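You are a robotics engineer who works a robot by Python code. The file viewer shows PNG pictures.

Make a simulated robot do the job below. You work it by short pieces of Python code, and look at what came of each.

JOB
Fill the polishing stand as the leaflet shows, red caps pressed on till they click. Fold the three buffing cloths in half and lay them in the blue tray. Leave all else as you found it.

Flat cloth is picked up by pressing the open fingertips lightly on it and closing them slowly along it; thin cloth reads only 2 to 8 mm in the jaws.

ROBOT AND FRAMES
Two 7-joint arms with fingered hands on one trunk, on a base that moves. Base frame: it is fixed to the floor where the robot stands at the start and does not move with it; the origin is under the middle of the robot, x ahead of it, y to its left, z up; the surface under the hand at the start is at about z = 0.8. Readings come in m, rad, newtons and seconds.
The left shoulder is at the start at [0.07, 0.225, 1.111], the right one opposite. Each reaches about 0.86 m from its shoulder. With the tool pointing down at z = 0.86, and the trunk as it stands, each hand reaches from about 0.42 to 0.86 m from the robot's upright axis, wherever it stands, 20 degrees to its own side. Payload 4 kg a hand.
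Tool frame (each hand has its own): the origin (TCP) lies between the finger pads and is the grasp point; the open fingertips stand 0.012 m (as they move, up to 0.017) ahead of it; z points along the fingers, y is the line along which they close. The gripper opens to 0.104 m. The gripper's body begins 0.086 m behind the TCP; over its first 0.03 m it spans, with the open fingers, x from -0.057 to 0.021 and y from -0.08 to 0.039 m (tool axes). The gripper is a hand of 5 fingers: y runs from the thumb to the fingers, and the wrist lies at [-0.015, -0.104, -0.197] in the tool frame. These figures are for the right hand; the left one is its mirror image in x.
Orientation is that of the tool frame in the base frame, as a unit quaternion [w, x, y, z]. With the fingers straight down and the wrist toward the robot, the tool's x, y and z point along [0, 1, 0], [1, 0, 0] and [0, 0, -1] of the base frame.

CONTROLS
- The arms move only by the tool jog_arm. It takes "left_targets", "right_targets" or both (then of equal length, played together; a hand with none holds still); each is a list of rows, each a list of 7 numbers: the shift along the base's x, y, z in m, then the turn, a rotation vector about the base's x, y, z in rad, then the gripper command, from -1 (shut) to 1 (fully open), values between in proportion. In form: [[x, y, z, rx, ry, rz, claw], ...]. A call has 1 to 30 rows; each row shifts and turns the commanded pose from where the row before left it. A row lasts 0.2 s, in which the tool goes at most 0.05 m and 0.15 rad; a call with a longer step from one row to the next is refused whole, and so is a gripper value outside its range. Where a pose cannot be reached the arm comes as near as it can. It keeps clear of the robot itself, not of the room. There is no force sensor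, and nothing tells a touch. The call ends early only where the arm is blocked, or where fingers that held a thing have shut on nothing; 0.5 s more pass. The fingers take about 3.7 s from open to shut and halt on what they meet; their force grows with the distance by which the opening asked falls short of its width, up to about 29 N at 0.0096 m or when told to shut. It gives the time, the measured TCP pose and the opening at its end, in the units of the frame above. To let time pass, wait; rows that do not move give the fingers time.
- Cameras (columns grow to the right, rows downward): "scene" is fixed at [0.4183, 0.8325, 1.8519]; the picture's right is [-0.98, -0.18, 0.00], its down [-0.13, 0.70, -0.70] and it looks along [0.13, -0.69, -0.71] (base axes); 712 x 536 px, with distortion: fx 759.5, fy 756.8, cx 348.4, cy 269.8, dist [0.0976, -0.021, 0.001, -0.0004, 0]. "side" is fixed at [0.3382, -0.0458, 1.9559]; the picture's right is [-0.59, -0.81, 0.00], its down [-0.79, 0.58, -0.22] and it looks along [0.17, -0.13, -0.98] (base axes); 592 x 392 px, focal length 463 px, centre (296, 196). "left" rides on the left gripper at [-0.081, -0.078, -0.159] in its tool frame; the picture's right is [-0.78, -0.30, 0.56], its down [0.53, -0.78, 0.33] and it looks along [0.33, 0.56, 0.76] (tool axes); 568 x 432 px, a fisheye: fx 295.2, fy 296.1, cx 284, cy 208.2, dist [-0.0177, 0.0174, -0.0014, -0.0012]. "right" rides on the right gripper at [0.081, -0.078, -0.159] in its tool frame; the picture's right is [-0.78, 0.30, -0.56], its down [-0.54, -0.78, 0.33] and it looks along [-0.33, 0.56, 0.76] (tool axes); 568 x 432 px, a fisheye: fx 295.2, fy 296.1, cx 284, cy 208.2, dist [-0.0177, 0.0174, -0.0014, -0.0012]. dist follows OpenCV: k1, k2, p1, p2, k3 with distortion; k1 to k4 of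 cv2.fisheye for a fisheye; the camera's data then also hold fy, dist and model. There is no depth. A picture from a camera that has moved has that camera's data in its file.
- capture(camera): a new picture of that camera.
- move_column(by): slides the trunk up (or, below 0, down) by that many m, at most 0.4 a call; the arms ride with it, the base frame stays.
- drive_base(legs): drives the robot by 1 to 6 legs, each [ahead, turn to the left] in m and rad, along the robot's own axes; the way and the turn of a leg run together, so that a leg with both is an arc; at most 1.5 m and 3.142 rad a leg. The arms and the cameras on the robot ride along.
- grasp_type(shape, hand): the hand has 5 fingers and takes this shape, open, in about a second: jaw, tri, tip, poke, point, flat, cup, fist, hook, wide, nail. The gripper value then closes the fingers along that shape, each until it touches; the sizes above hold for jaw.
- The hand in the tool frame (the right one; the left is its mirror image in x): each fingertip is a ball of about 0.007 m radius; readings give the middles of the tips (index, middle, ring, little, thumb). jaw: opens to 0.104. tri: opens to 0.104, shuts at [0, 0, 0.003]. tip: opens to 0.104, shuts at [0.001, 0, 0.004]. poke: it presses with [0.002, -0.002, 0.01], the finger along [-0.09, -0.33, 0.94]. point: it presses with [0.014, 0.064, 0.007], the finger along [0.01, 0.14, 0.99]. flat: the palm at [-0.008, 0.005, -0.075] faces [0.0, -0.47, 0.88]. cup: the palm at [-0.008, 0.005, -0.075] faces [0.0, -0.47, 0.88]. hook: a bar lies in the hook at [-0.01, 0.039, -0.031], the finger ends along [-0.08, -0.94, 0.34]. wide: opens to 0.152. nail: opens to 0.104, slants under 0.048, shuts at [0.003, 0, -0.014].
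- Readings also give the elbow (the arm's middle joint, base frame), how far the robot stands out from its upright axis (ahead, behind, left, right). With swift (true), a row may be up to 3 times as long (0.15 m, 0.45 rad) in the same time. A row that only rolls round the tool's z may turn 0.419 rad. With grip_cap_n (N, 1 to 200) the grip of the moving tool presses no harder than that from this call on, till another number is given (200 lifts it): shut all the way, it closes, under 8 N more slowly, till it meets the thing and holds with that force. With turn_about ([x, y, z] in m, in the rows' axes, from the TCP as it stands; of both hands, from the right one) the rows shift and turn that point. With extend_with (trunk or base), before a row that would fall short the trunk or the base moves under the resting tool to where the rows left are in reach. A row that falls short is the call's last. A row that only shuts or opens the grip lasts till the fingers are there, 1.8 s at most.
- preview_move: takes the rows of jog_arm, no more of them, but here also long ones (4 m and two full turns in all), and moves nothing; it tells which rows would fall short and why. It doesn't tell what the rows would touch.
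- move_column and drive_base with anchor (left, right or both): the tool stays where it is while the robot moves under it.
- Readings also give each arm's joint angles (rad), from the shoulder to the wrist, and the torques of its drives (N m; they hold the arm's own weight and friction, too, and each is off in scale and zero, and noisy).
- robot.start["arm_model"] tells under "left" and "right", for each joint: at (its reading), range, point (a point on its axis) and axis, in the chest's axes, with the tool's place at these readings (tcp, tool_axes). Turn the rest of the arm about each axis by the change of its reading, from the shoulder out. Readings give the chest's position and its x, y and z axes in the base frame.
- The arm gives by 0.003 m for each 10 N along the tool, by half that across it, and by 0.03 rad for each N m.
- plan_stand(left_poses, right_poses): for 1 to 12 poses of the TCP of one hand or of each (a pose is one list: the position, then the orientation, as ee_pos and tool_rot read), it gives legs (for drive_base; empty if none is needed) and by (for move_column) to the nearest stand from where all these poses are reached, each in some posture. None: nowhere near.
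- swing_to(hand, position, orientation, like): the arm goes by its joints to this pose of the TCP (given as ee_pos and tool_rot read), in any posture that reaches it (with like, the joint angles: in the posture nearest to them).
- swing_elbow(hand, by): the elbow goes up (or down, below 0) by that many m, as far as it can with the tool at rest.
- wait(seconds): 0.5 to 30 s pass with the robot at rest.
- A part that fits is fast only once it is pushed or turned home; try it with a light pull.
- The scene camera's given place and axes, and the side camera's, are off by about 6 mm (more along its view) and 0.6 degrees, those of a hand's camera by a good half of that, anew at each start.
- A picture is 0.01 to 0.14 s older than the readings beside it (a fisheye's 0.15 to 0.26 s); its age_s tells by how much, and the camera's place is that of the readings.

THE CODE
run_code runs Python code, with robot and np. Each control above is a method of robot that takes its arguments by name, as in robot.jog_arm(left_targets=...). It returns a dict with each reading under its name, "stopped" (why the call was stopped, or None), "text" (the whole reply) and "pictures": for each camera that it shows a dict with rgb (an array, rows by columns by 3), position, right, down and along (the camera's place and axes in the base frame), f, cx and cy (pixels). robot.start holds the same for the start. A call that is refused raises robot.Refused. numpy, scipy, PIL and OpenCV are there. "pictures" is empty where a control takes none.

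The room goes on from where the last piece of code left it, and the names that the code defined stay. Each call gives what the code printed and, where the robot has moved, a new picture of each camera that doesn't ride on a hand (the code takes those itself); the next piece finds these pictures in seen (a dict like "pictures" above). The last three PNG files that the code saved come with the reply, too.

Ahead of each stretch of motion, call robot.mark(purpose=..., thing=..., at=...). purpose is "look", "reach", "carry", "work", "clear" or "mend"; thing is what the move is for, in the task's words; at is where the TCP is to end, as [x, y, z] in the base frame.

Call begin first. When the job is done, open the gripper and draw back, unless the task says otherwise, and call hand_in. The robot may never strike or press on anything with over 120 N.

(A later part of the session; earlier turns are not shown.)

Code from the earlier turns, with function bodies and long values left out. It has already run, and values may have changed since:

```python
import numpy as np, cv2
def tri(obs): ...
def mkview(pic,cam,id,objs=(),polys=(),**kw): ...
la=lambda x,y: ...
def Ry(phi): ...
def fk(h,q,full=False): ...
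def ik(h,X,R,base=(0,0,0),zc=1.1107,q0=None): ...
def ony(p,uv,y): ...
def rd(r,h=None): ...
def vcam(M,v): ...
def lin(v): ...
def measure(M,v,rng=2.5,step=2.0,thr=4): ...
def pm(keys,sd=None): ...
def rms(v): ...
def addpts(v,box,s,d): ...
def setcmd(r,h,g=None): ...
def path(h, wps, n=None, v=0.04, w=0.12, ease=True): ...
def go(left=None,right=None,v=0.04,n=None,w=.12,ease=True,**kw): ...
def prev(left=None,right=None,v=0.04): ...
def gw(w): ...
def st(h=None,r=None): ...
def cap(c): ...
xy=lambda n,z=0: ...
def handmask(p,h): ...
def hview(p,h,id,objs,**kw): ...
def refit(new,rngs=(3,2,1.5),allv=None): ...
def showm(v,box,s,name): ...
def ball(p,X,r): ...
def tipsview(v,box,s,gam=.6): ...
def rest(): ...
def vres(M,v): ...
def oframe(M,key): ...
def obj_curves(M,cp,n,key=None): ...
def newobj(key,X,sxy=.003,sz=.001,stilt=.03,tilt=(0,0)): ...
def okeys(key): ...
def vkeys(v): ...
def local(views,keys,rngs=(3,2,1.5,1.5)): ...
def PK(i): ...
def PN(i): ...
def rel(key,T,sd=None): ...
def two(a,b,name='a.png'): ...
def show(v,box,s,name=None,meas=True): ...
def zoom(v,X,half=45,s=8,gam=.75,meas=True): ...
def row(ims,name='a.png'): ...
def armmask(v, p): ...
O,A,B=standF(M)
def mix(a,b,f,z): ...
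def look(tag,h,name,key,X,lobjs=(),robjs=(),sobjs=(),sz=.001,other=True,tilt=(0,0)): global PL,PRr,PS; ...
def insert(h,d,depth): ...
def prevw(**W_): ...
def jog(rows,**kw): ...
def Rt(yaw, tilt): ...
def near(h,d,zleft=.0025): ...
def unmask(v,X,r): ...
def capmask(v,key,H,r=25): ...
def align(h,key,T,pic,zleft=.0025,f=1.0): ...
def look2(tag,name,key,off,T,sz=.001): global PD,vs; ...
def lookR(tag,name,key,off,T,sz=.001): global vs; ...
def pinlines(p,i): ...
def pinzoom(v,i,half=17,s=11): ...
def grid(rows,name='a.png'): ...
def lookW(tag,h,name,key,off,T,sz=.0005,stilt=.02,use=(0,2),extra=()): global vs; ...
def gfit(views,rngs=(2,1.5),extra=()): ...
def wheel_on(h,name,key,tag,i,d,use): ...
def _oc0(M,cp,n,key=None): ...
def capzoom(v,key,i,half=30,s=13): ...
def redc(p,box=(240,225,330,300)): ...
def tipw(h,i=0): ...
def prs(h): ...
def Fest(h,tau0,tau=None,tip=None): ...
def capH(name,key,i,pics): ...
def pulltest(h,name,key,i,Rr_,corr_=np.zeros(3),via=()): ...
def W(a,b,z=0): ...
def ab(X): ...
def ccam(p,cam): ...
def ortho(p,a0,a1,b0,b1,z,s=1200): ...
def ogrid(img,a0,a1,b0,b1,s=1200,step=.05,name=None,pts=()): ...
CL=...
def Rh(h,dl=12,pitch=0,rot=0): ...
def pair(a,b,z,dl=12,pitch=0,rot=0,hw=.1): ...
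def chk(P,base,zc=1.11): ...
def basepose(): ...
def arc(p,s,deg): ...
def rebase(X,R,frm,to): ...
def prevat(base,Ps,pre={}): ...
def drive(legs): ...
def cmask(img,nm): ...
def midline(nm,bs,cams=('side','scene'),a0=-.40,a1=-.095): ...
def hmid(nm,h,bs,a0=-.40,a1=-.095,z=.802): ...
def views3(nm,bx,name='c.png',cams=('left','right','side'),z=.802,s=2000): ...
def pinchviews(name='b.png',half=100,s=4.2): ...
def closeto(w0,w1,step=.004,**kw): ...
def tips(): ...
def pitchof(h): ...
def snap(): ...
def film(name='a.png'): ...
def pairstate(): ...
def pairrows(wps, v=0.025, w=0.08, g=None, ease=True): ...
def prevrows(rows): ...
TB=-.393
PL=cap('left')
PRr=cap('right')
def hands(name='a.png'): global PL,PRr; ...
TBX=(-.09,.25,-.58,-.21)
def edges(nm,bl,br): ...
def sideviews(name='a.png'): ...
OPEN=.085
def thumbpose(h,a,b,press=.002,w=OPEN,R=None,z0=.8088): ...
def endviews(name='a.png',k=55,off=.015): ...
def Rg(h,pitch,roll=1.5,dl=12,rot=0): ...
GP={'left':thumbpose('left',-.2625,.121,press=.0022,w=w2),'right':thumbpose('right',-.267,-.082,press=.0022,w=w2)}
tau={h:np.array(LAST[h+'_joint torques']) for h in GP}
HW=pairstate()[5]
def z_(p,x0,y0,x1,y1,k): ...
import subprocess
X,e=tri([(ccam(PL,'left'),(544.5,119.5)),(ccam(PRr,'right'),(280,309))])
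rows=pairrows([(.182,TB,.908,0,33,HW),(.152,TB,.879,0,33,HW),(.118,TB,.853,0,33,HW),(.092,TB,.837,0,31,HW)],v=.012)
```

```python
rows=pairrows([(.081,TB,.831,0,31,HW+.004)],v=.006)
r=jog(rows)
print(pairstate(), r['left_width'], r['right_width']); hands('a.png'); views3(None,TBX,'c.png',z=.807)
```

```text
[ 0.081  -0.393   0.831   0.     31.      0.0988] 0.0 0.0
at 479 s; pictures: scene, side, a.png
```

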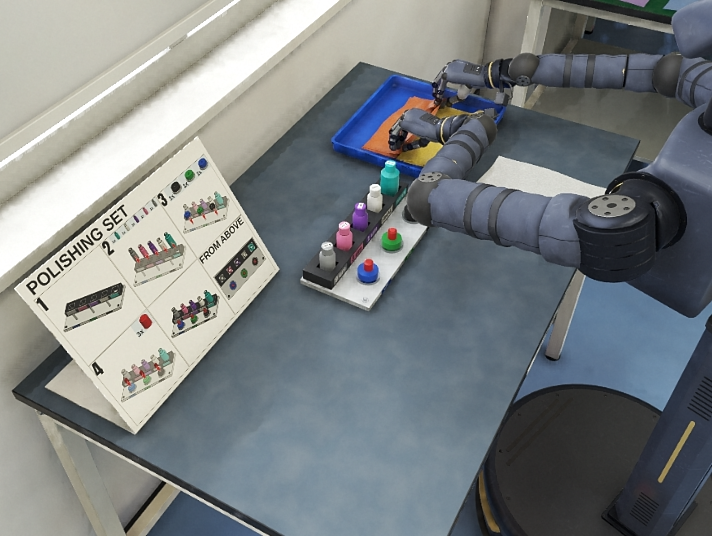

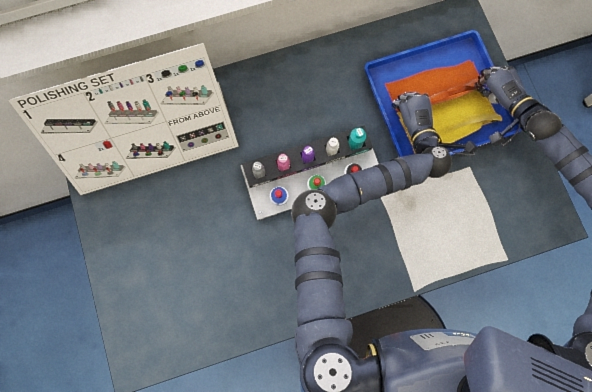

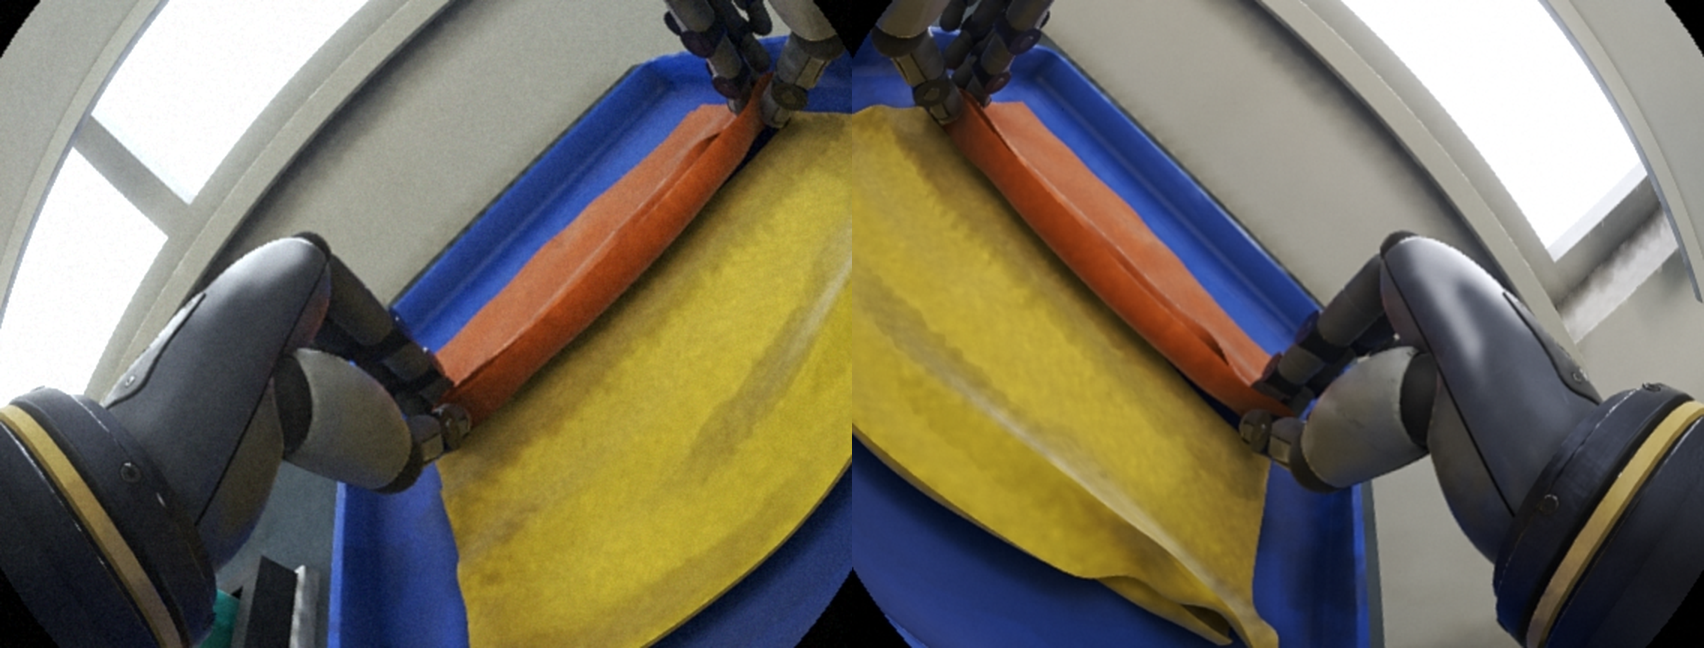

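View /workdir/runs/start0/c.png

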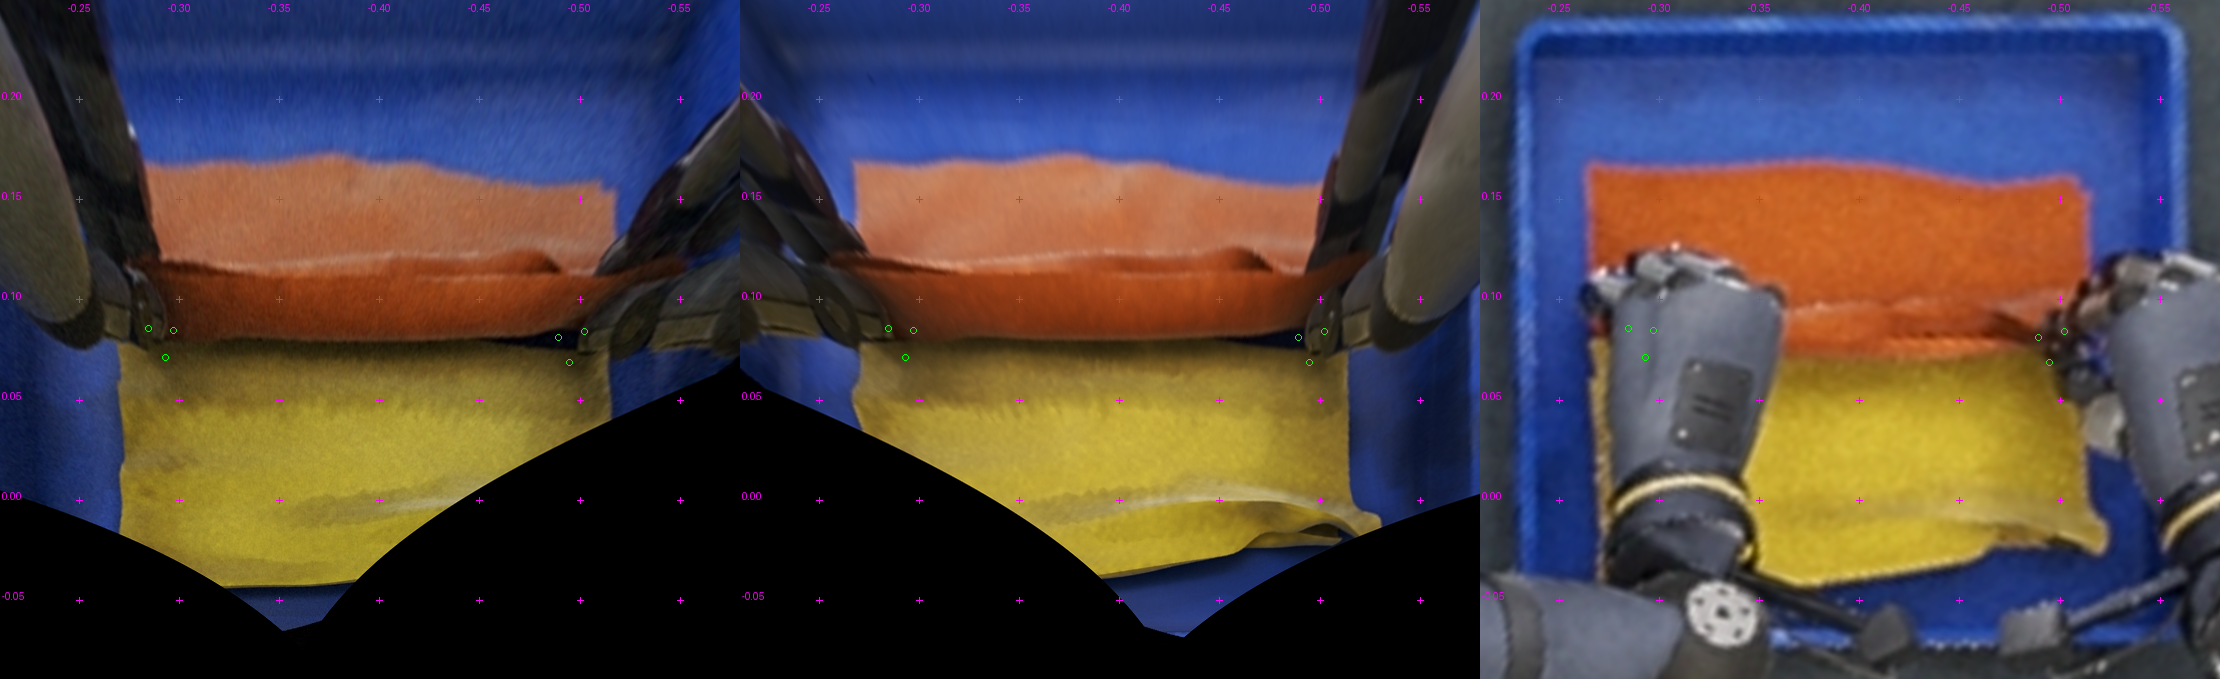

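```python
robot.mark(purpose='clear',thing='orange buffing cloth',at=[float(x) for x in W(.03,TB,.87)])
rows=pairrows([(.081,TB,.835,0,27,HW+.004)],v=.003,w=.03)
for h in rows: rows[h][:,6]=gw(.022)
print(len(rows['left']))
r=jog(rows,grip_cap_n=200)
print(pairstate(), r['left_width'], r['right_width']); hands('a.png'); views3(None,TBX,'c.png',z=.807)
for h in('left','right'): print(h,[ (np.round(ab(tipw(h,i)),3),round(tipw(h,i)[2],3)) for i in (0,1,2,3,4)])
```

```text
3
[ 0.081  -0.393   0.835   0.     27.      0.0988] 0.0227 0.0211
left [(array([ 0.1  , -0.304]), np.float64(0.839)), (array([ 0.102, -0.288]), np.float64(0.841)), (array([ 0.103, -0.271]), np.float64(0.846)), (array([ 0.103, -0.257]), np.float64(0.858)), (array([ 0.066, -0.29 ]), np.float64(0.823))]
right [(array([ 0.098, -0.481]), np.float64(0.838)), (array([ 0.1  , -0.499]), np.float64(0.84)), (array([ 0.103, -0.515]), np.float64(0.845)), (array([ 0.101, -0.53 ]), np.float64(0.857)), (array([ 0.067, -0.496]), np.float64(0.822))]
at 480 s; pictures: scene, side, a.png
```

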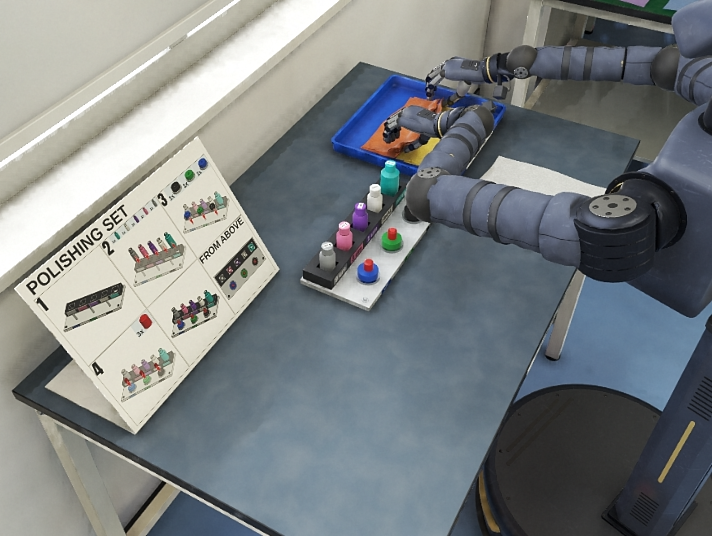

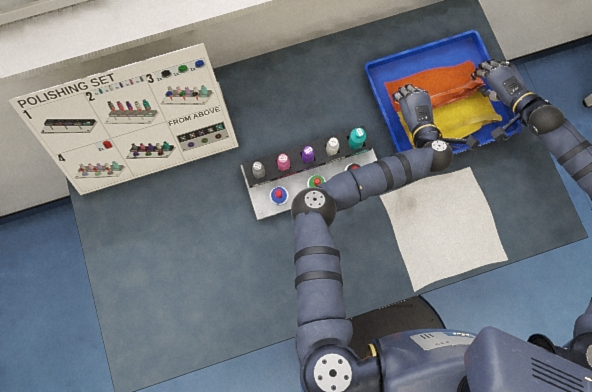

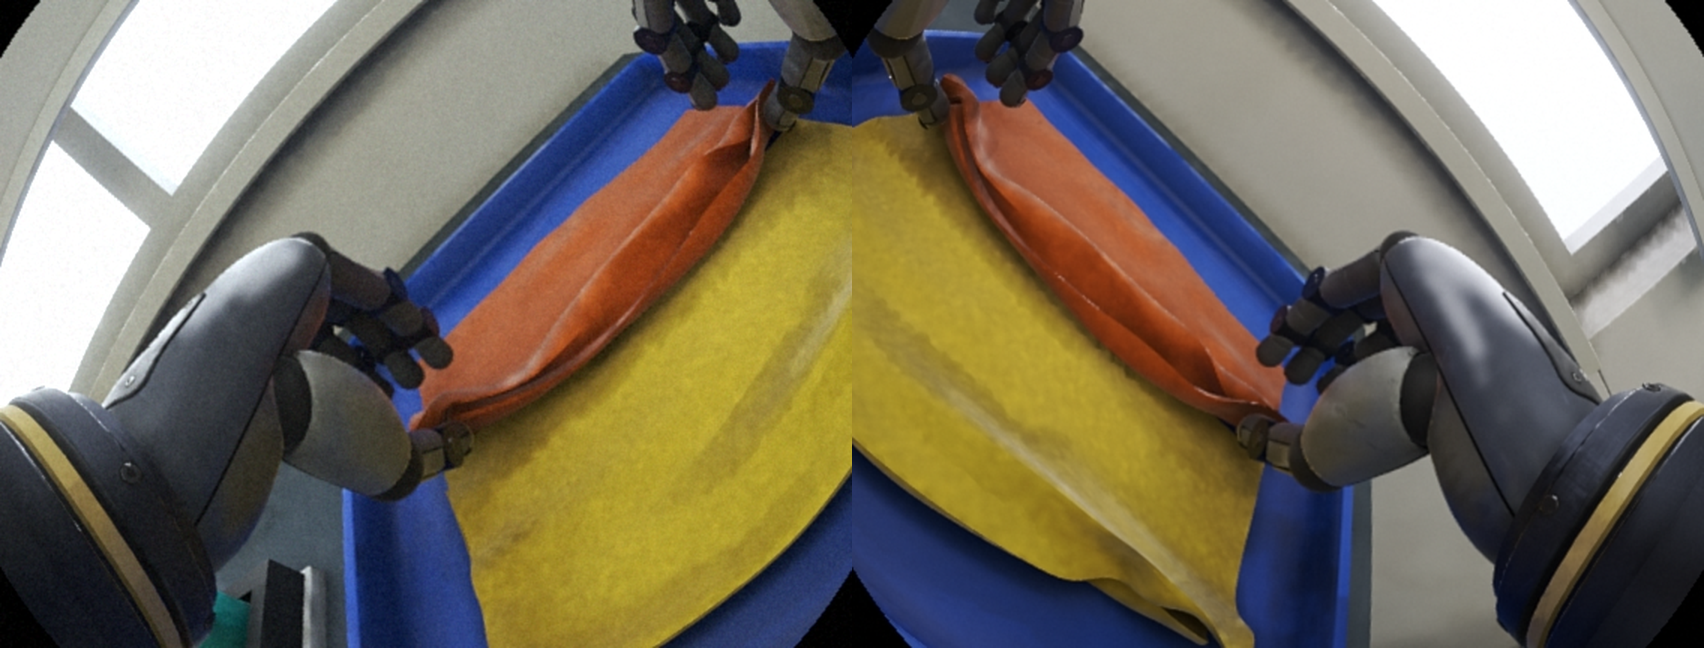

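```python
rows=pairrows([(.06,TB,.833,0,19,HW+.004),(.032,TB,.832,0,13,HW+.004)],v=.008,w=.05)
print(len(rows['left'])); prevrows(rows)
r=jog(rows)
print(pairstate(), r['left_width'], r['right_width']); hands('a.png'); views3(None,TBX,'c.png',z=.807)
for h in('left','right'): print(h,[ (np.round(ab(tipw(h,i)),3),round(tipw(h,i)[2],3)) for i in (0,1,2,3,4)])
```

```text
8
every row is in reach
left fingertips at the last pose, as now bent (base frame): [[0.524, -0.576, 0.831], [0.532, -0.561, 0.832], [0.539, -0.546, 0.837], [0.547, -0.533, 0.85], [0.494, -0.551, 0.824]]
right fingertips at the last pose, as now bent (base frame): [[0.468, -0.745, 0.832], [0.465, -0.762, 0.832], [0.464, -0.778, 0.837], [0.46, -0.792, 0.85], [0.431, -0.747, 0.825]]
[ 0.032  -0.393   0.832   0.     13.      0.0988] 0.0224 0.0213
left [(array([ 0.051, -0.303]), np.float64(0.831)), (array([ 0.053, -0.287]), np.float64(0.832)), (array([ 0.057, -0.271]), np.float64(0.837)), (array([ 0.059, -0.257]), np.float64(0.849)), (array([ 0.015, -0.29 ]), np.float64(0.824))]
right [(array([ 0.05 , -0.481]), np.float64(0.831)), (array([ 0.053, -0.498]), np.float64(0.832)), (array([ 0.056, -0.514]), np.float64(0.837)), (array([ 0.057, -0.529]), np.float64(0.849)), (array([ 0.016, -0.495]), np.float64(0.824))]
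at 482 s; pictures: scene, side, a.png
```

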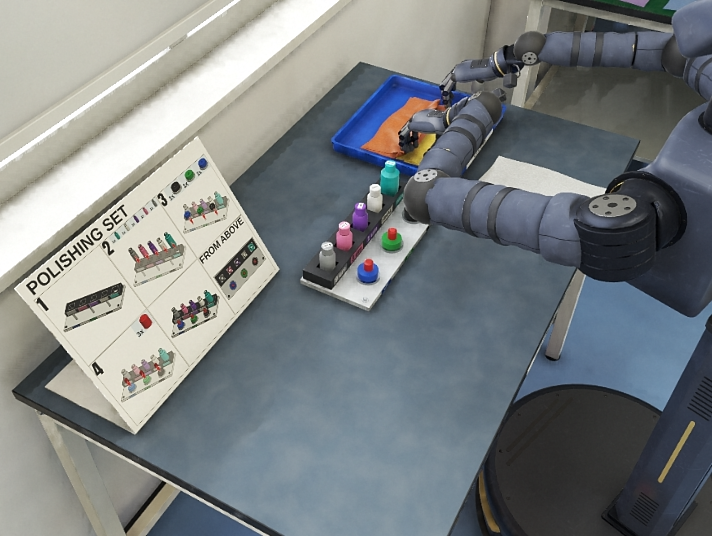

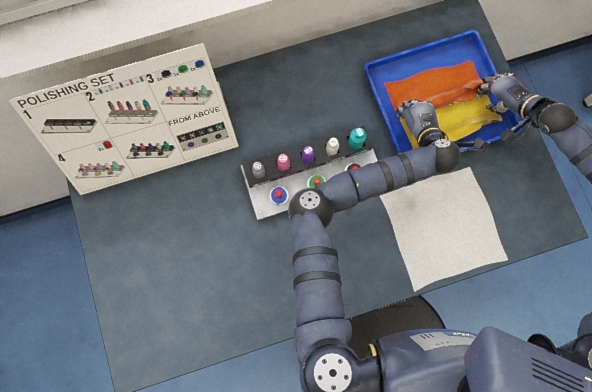

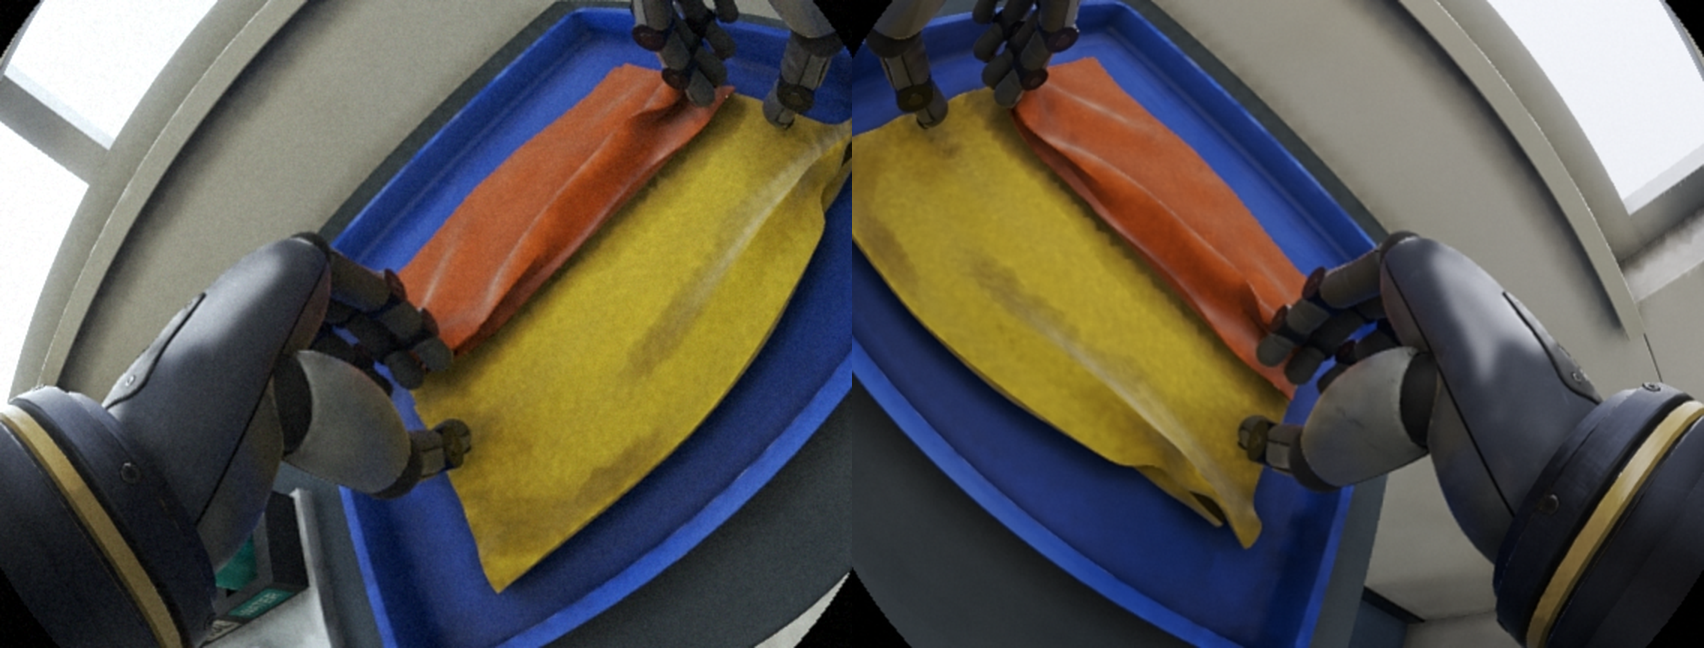

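View /workdir/runs/start0/c.png

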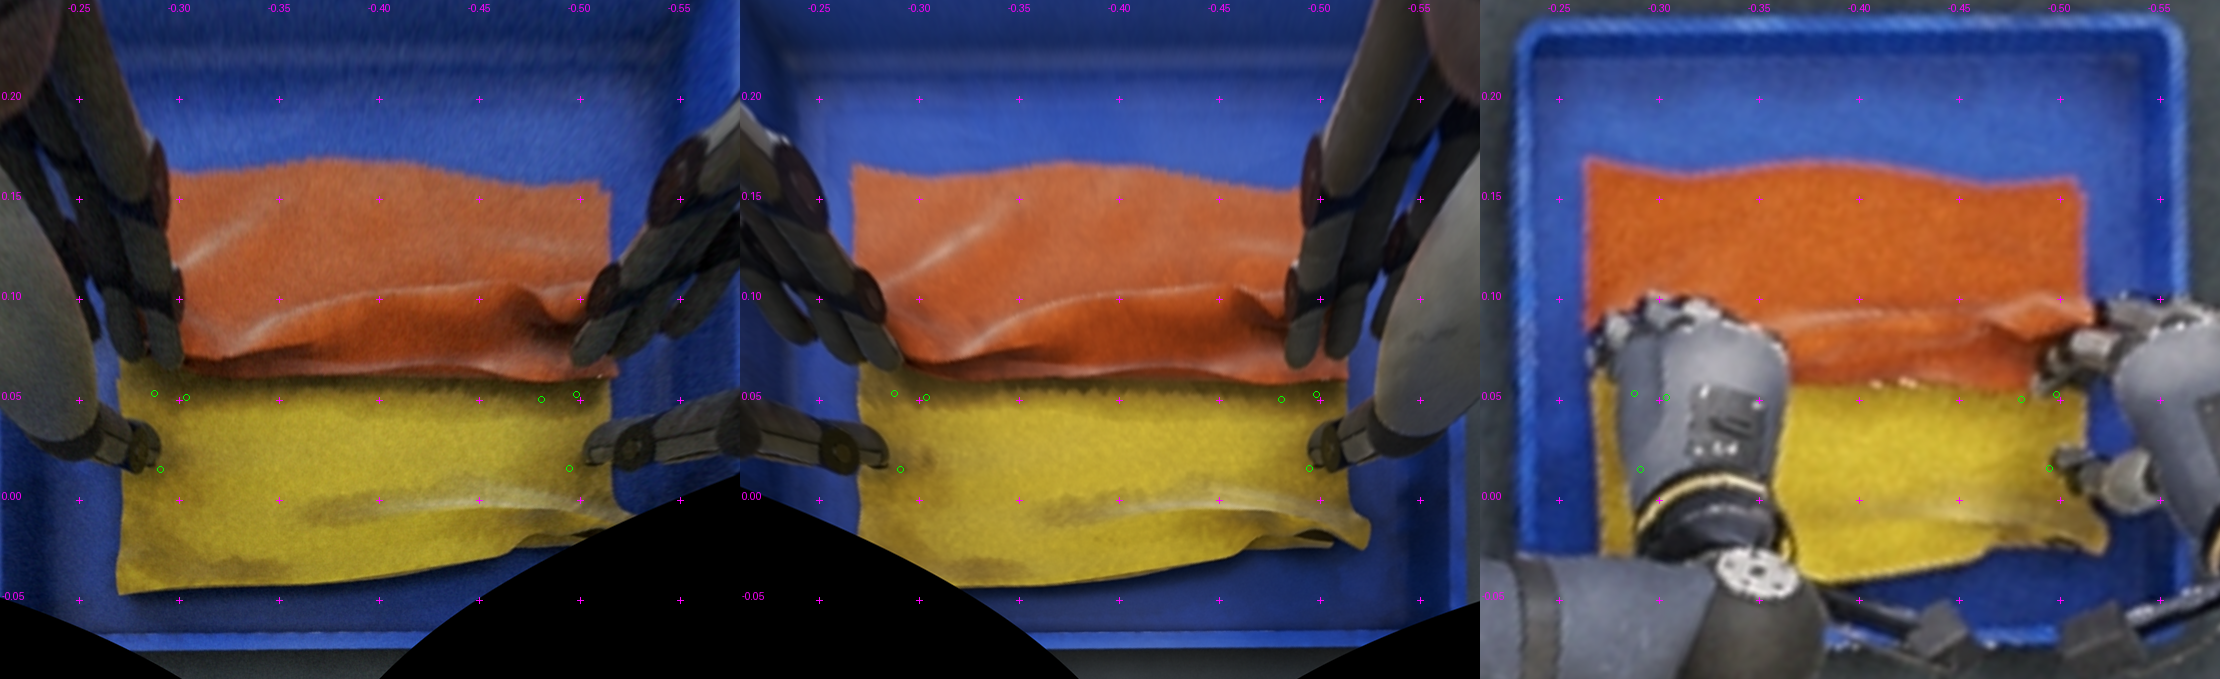

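```python
print(CL); print(OPEN, {h:np.round(ab(GP[h][0]),4) if isinstance(GP[h],tuple) else GP[h] for h in GP})
print(subprocess.run("grep -n -A22 'def path\\|def go(' lib*.py | tail -70",shell=True,capture_output=True,text=True).stdout[:6000])
```

```text
{'yellow': {'FL': (-0.118, 0.455), 'FR': (-0.115, 0.206), 'NL': (-0.37, 0.454), 'NR': (-0.366, 0.205)}, 'orange': {'FL': (-0.111, 0.1475), 'FR': (-0.124, -0.102), 'NL': (-0.36, 0.1625), 'NR': (-0.374, -0.086)}, 'white': {'FL': (-0.1175, -0.144), 'FR': (-0.1175, -0.395), 'NL': (-0.368, -0.1425), 'NR': (-0.368, -0.393)}}
0.085 {'left': array([ 0.3876, -0.0908,  0.8097]), 'right': array([ 0.3241, -0.2692,  0.8096])}
lib5.py:7:def path(h,wps,n=None,v=0.04,w=0.12,ease=True):
lib5.py-8-    # wps: list of (pos,R or None,grip or None); smooth path through them
lib5.py-9-    c=CMD[h]; Ps=[c['p']]; Rs=[c['R']]; Gs=[c['g']]
lib5.py-10-    for p,R,g in wps:
lib5.py-11-        Ps.append(np.array(p,float)); Rs.append(Rs[-1] if R is None else R); Gs.append(Gs[-1] if g is None else g)
lib5.py-12-    Ps=np.array(Ps); ang=np.array([Rot.from_matrix(Rs[i+1]@Rs[i].T).magnitude() for i in range(len(Rs)-1)])
lib5.py-13-    d=np.maximum(np.maximum(np.linalg.norm(np.diff(Ps,axis=0),axis=1)/v,ang/w),1e-3); s=np.r_[0,np.cumsum(d)]
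lib5.py-14-    f=PchipInterpolator(s,Ps); sl_=Slerp(s,Rot.from_matrix(Rs))
lib5.py-15-    N=n or max(1,int(np.ceil(s[-1]*(1.15 if ease else 1))))
lib5.py-16-    while True:
lib5.py-17-        u=np.linspace(0,1,N+1)
lib5.py-18-        if ease and N>2: u=u-0.55*np.sin(2*np.pi*u)/(2*np.pi)*min(1,4/N+.1)
lib5.py-19-        t=np.clip(u*s[-1],0,s[-1]); X=f(t); Q=sl_(t); G=np.interp(t,s,Gs)
lib5.py-20-        rows=np.c_[np.diff(X,axis=0),(Q[1:]*Q[:-1].inv()).as_rotvec(),G[1:]]
lib5.py-21-        if np.linalg.norm(rows[:,:3],axis=1).max()<.0495 and np.linalg.norm(rows[:,3:6],axis=1).max()<.148: break
lib5.py-22-        N+=1
lib5.py-23-    return rows
lib5.py-24-LAST={}
lib5.py-25-def jog(rows,**kw):
lib5.py-26-    # rows: dict hand -> array
lib5.py-27-    N=max(len(x) for x in rows.values()); a={}
lib5.py-28-    for h,x in rows.items():
lib5.py-29-        x=np.array(x,float)
--
lib5.py:40:def go(left=None,right=None,v=0.04,n=None,w=.12,ease=True,**kw):
lib5.py-41-    W_={h:x for h,x in(('left',left),('right',right)) if x is not None}
lib5.py-42-    N=n or max(len(path(h,x,v=v,w=w,ease=ease)) for h,x in W_.items())
lib5.py-43-    rows={h:path(h,x,n=N,v=v,w=w,ease=ease) for h,x in W_.items()}
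lib5.py-44-    return jog(rows,**kw)
lib5.py-45-def prev(left=None,right=None,v=0.04):
lib5.py-46-    W_={h:x for h,x in(('left',left),('right',right)) if x is not None}
lib5.py-47-    N=max(len(path(h,x,v=v)) for h,x in W_.items())
lib5.py-48-    r=robot.preview_move(**{h+'_targets':path(h,x,n=N,v=v).tolist() for h,x in W_.items()}); print(r['text'])
lib5.py-49-def gw(w): return float(np.clip(2*w/0.104-1,-1,1))
lib5.py-50-def st(h=None,r=None):
lib5.py-51-    r=r or LAST
lib5.py-52-    for hh in ([h] if h else ['left','right']):
lib5.py-53-        R=q2R(r[hh+'_tool_rot']); p=np.array(r[hh+'_ee_pos'])
lib5.py-54-        print(hh,p,'err mm',np.round((p-CMD[hh]['p'])*1e3,1),'yaw %.1f'%np.degrees(np.arctan2(R[1,1],R[0,1])),'roterr',np.round(Rot.from_matrix(R@CMD[hh]['R'].T).as_rotvec(),3),'w',r[hh+'_width'],'q',np.round(r[hh+'_joint angles'],2),'el',r[hh+'_elbow'])
lib5.py-55-    print('t',r['time_s'],'stopped',r['stopped'],'chest z',r['chest position'][2])
lib5.py-56-def cap(c):
lib5.py-57-    r=robot.capture(camera=c); p=r['pictures'][c]
lib5.py-58-    if c in('left','right'): p['tips']=np.array(LAST[c+'_fingertips']); p['tcp']=np.array(LAST[c+'_ee_pos']); p['R']=q2R(LAST[c+'_tool_rot'])
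lib5.py-59-    return p
at 482 s; pictures: none, as the robot has not moved
```

```python
OPEN=.085
RG={h:Rh(h,16,5,0) for h in('left','right')}
TA=-.368+.089; TBs={'left':-.1432-.0205,'right':-.394+.0205}
G0={h:(thumbpose(h,TA,TBs[h],press=.0018,w=OPEN),RG[h]) for h in RG}
for h in G0: print(h,ab(G0[h][0]).round(4),G0[h][0][2].round(4))
Q2=basepose(); Q3=arc(Q2,-.11,0); print(Q3)
Z=np.array([0,0,1.])
PRE={h:(G0[h][0]+Z*.065,RG[h]) for h in RG}
PREnow={h:rebase(*PRE[h],Q3,Q2) for h in RG}
for h in RG: print(h,ab(PREnow[h][0]).round(3),PREnow[h][0][2].round(3))
mid=pair(.0,-.382,.878,13,10,0,.097)
wp={h:[(mid[h][0],mid[h][1],gw(.04)),(PREnow[h][0],PREnow[h][1],gw(OPEN))] for h in RG}
prevw(**wp)
G1={h:(G0[h][0]+A*.05,RG[h]) for h in RG}
UP={h:(G1[h][0]+Z*.2,RG[h]) for h in RG}
prevat(Q3,[PRE,G0,G1,UP],pre={h:wp[h][:1] for h in RG})
```

```text
left [-0.2304 -0.1778] 0.8139
right [-0.2304 -0.3594] 0.8139
(np.float64(-0.6773527818584204), np.float64(-0.04318190684581345), np.float64(-16.43141491430539))
left [-0.125 -0.209] 0.879
right [-0.125 -0.391] 0.879
every row is in reach
left fingertips at the last pose, as now bent (base frame): [[0.4, -0.446, 0.876], [0.409, -0.432, 0.876], [0.418, -0.418, 0.88], [0.428, -0.407, 0.893], [0.372, -0.42, 0.874]]
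right fingertips at the last pose, as now bent (base frame): [[0.351, -0.598, 0.876], [0.349, -0.615, 0.876], [0.349, -0.632, 0.881], [0.348, -0.647, 0.893], [0.312, -0.603, 0.874]]
every row is in reach
left fingertips at the last pose, as now bent (base frame): [[0.448, -0.462, 1.011], [0.457, -0.447, 1.011], [0.466, -0.433, 1.015], [0.476, -0.422, 1.028], [0.42, -0.436, 1.009]]
right fingertips at the last pose, as now bent (base frame): [[0.398, -0.614, 1.011], [0.396, -0.631, 1.011], [0.396, -0.648, 1.016], [0.396, -0.662, 1.028], [0.36, -0.618, 1.009]]
at 482 s; pictures: scene, side
```

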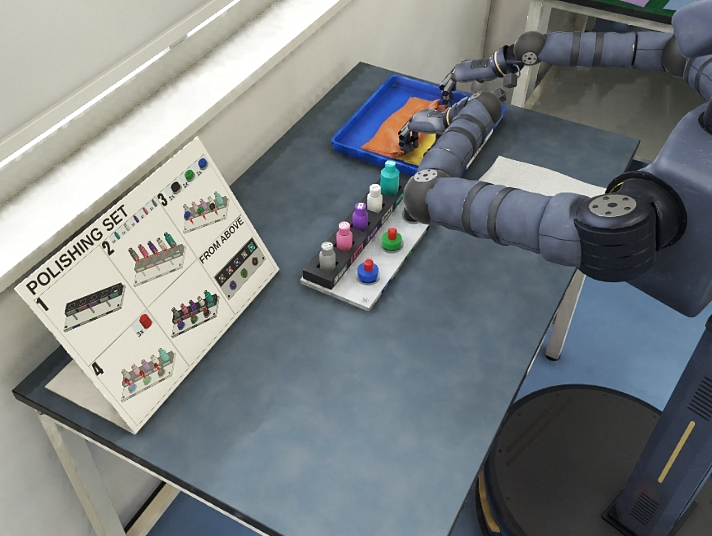

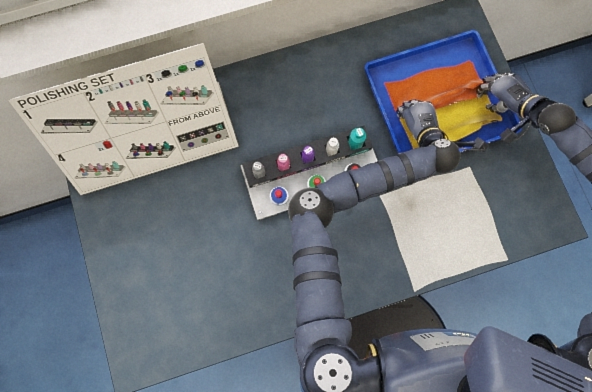

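```python
robot.mark(purpose='reach',thing='white buffing cloth',at=[float(x) for x in (G0['left'][0]+G0['right'][0])/2])
r=go(**wp,v=.03)
drive([(-.11,0)])
st()
BXW=(-.40,-.07,-.44,-.10)
views3('white',BXW,'c.png')
edges('white',TBs['left'],TBs['right'])
```

```text
base [ -0.673  -0.042 -16.661] stopped None
left [ 0.2976 -0.3696  0.8785] err mm [0. 0. 0.] yaw -34.5 roterr [0. 0. 0.] w 0.0875 q [ 1.24  0.33 -1.42  2.1   0.58 -1.83  1.54] el [0.401, -0.058, 1.012]
right [ 0.2401 -0.5424  0.879 ] err mm [0. 0. 0.] yaw -2.4 roterr [0. 0. 0.] w 0.088 q [ 1.28  1.06 -1.38  2.09  1.03 -0.96  0.57] el [-0.172, -0.653, 1.064]
t 486.2 stopped None chest z 1.1119
left far/near [[-0.1185, -0.364], [-0.11, -0.3645], [-0.1185, -0.327]] mid [-0.2412 -0.2372 -0.2228]
right far/near [[-0.117, -0.331], [-0.109, -0.364], [-0.118, -0.365]] mid [-0.224  -0.2365 -0.2415]
at 486 s; pictures: scene, side
```

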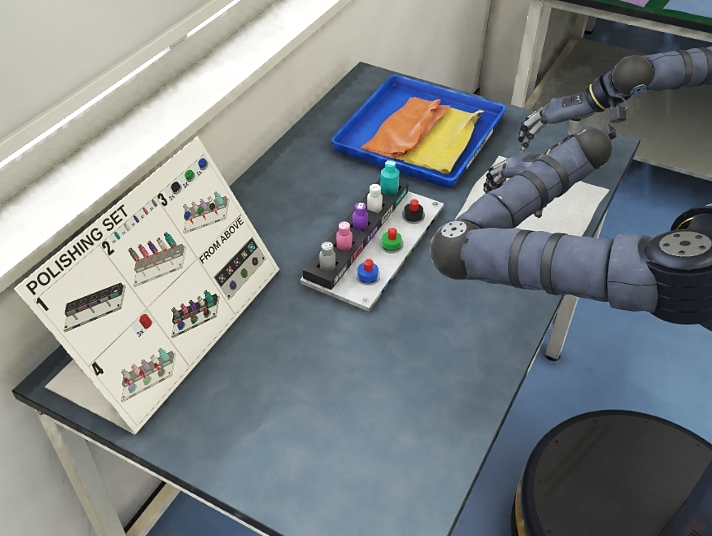

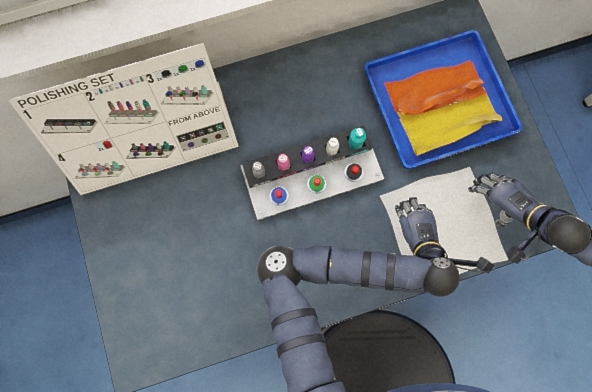

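View /workdir/runs/start0/c.png

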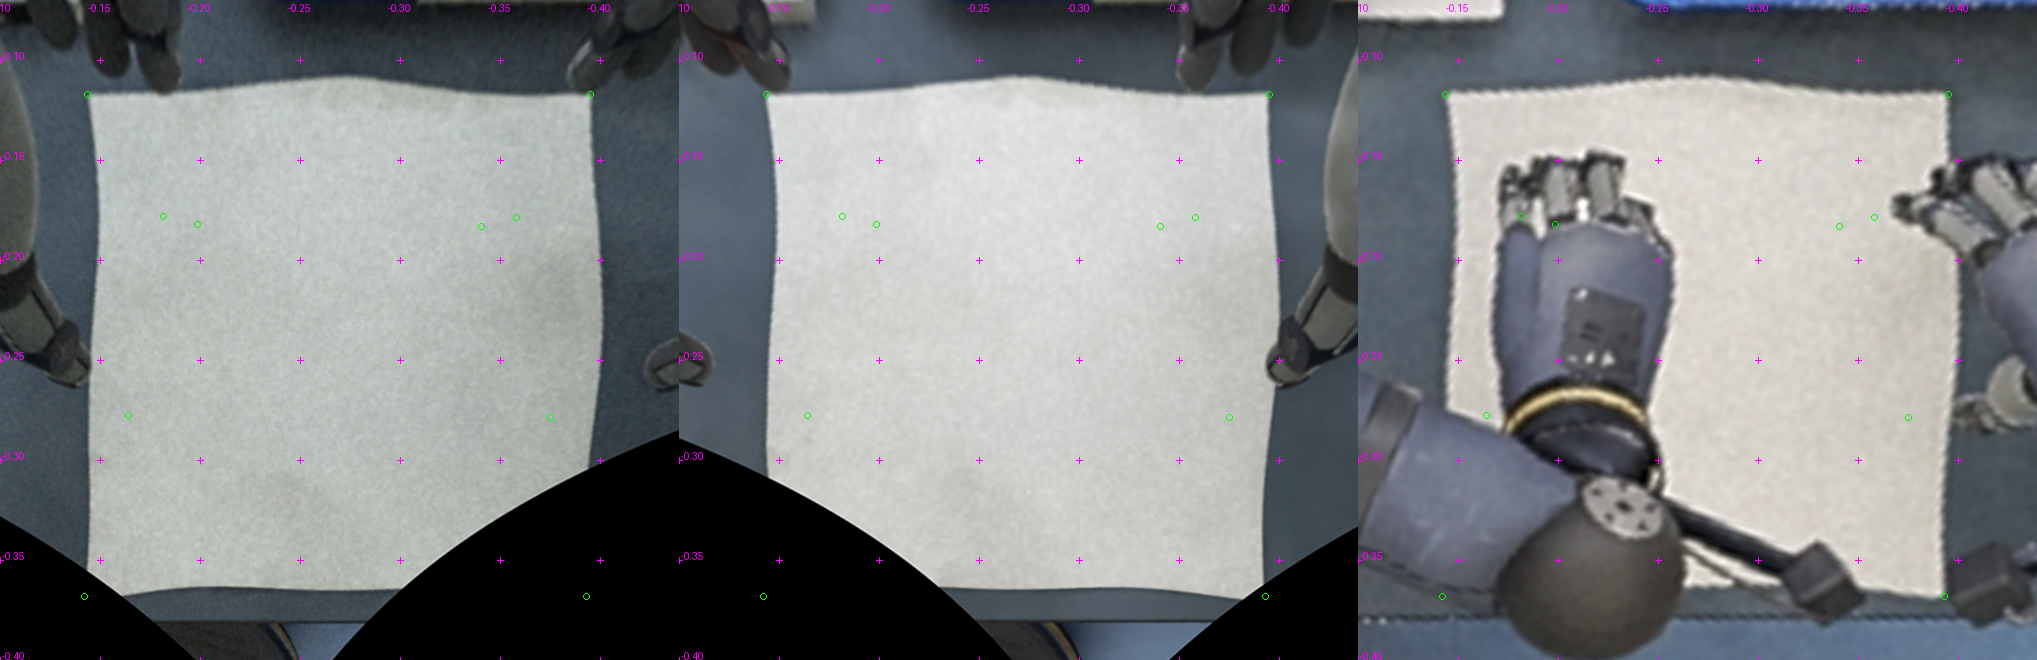

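```python
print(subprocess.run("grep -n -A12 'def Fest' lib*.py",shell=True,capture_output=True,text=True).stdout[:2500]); print(tau)
TBs={'left':-.1655,'right':-.378}
G0={h:(thumbpose(h,TA,TBs[h],press=.0018,w=OPEN),RG[h]) for h in RG}
r=go(**{h:[(G0[h][0]+Z*.008,RG[h],gw(OPEN))] for h in RG},v=.018)
st()
print([k for k in r.keys()])
```

```text
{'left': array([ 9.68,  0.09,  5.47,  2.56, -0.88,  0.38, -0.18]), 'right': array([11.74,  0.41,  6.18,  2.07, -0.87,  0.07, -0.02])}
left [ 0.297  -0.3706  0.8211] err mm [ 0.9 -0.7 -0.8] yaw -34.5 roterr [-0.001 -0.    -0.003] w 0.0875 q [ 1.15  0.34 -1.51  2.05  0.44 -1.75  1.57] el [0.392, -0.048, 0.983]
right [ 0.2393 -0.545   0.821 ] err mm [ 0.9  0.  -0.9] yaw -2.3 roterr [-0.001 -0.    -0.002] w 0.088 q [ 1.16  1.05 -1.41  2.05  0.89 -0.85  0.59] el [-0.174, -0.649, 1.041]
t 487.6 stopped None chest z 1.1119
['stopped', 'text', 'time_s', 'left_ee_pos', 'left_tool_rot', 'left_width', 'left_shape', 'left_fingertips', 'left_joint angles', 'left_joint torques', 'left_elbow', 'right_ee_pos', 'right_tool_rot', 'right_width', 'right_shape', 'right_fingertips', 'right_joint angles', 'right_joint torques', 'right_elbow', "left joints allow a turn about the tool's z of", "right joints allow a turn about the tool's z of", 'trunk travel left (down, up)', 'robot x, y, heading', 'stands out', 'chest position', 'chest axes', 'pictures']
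at 488 s; pictures: scene, side
```

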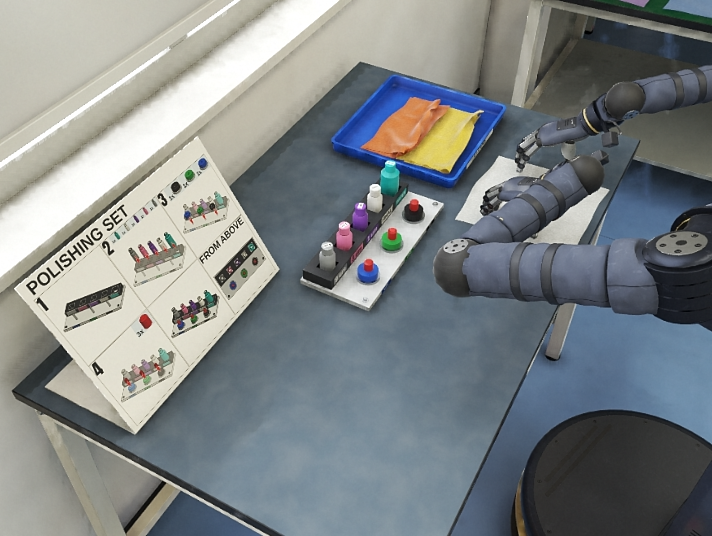

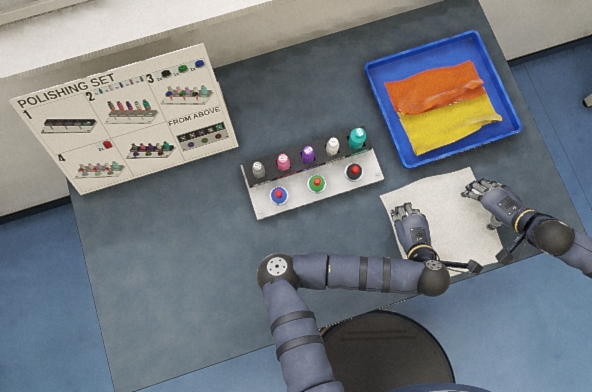

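```python
tau={h:np.array(r[h+'_joint torques']) for h in RG}
r=go(**{h:[(G0[h][0],RG[h],None)] for h in RG},v=.004)
st(); tips(); print([pitchof(h) for h in RG])
```

```text
left [ 0.2966 -0.3703  0.8156] err mm [ 0.5 -0.4  1.7] yaw -34.5 roterr [-0.001  0.004 -0.003] w 0.0872 q [ 1.15  0.34 -1.52  2.04  0.44 -1.73  1.58] el [0.393, -0.048, 0.984]
right [ 0.2396 -0.545   0.815 ] err mm [1.2 0.  1.1] yaw -2.3 roterr [-0.002  0.001 -0.002] w 0.084 q [ 1.14  1.04 -1.42  2.04  0.88 -0.84  0.59] el [-0.173, -0.649, 1.039]
t 488.6 stopped None chest z 1.1122
left F [-1.8 -0.5  4.5] tips a [-0.183, -0.179, -0.2785] z [0.8151, 0.8163, 0.8198, 0.809] w 0.0872
right F [-2.9 -1.6  5.7] tips a [-0.1828, -0.1782, -0.2786] z [0.8144, 0.8154, 0.8196, 0.8082] w 0.084
[(4.64, 1.18), (4.73, -1.52)]
at 489 s; pictures: scene, side
```

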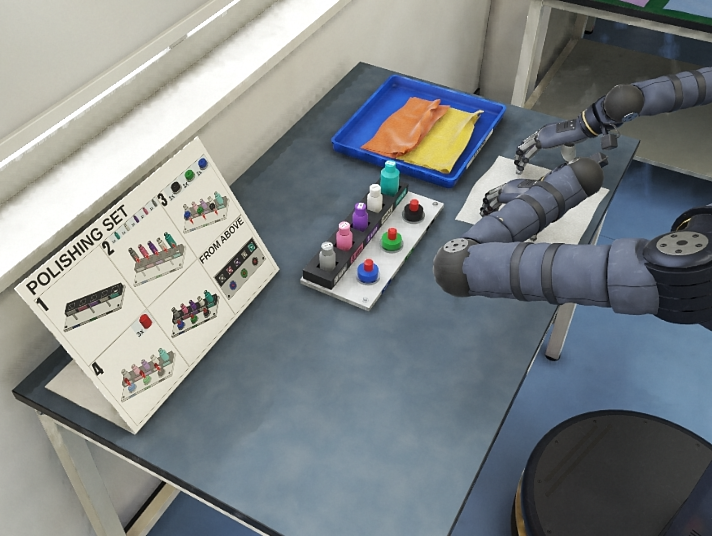

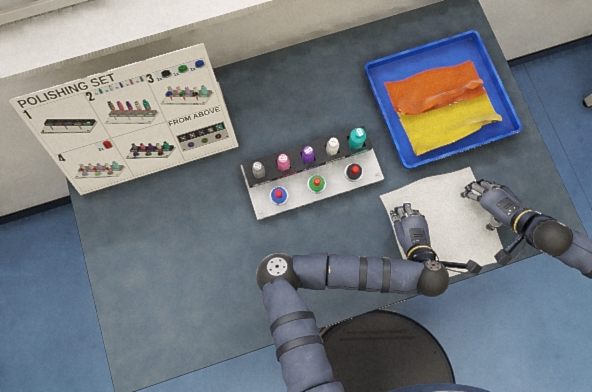

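```python
robot.mark(purpose='work',thing='white buffing cloth',at=[float(x) for x in (G0['left'][0]+G0['right'][0])/2+A*.05])
r=go(**{h:[(G0[h][0]+A*.03,RG[h],None)] for h in RG},v=.005)
tips(); edges('white',TBs['left'],TBs['right']); views3('white',BXW,'c.png'); endviews('a.png')
```

```text
left F [-2.9 -2.8  2.3] tips a [-0.1547, -0.1507, -0.2502] z [0.8142, 0.8155, 0.8189, 0.8086] w 0.0856
right F [-5.6 -2.5  4.1] tips a [-0.1542, -0.1497, -0.2483] z [0.8144, 0.8154, 0.8196, 0.8081] w 0.0851
left far/near [[-0.211, -0.3355], [-0.109, -0.3395], [-0.2215, -0.2825]] mid [-0.2732 -0.2242 -0.252 ]
right far/near [[-0.2155, -0.2865], [-0.109, -0.339], [-0.214, -0.337]] mid [-0.251  -0.224  -0.2755]
at 490 s; pictures: scene, side, a.png
```

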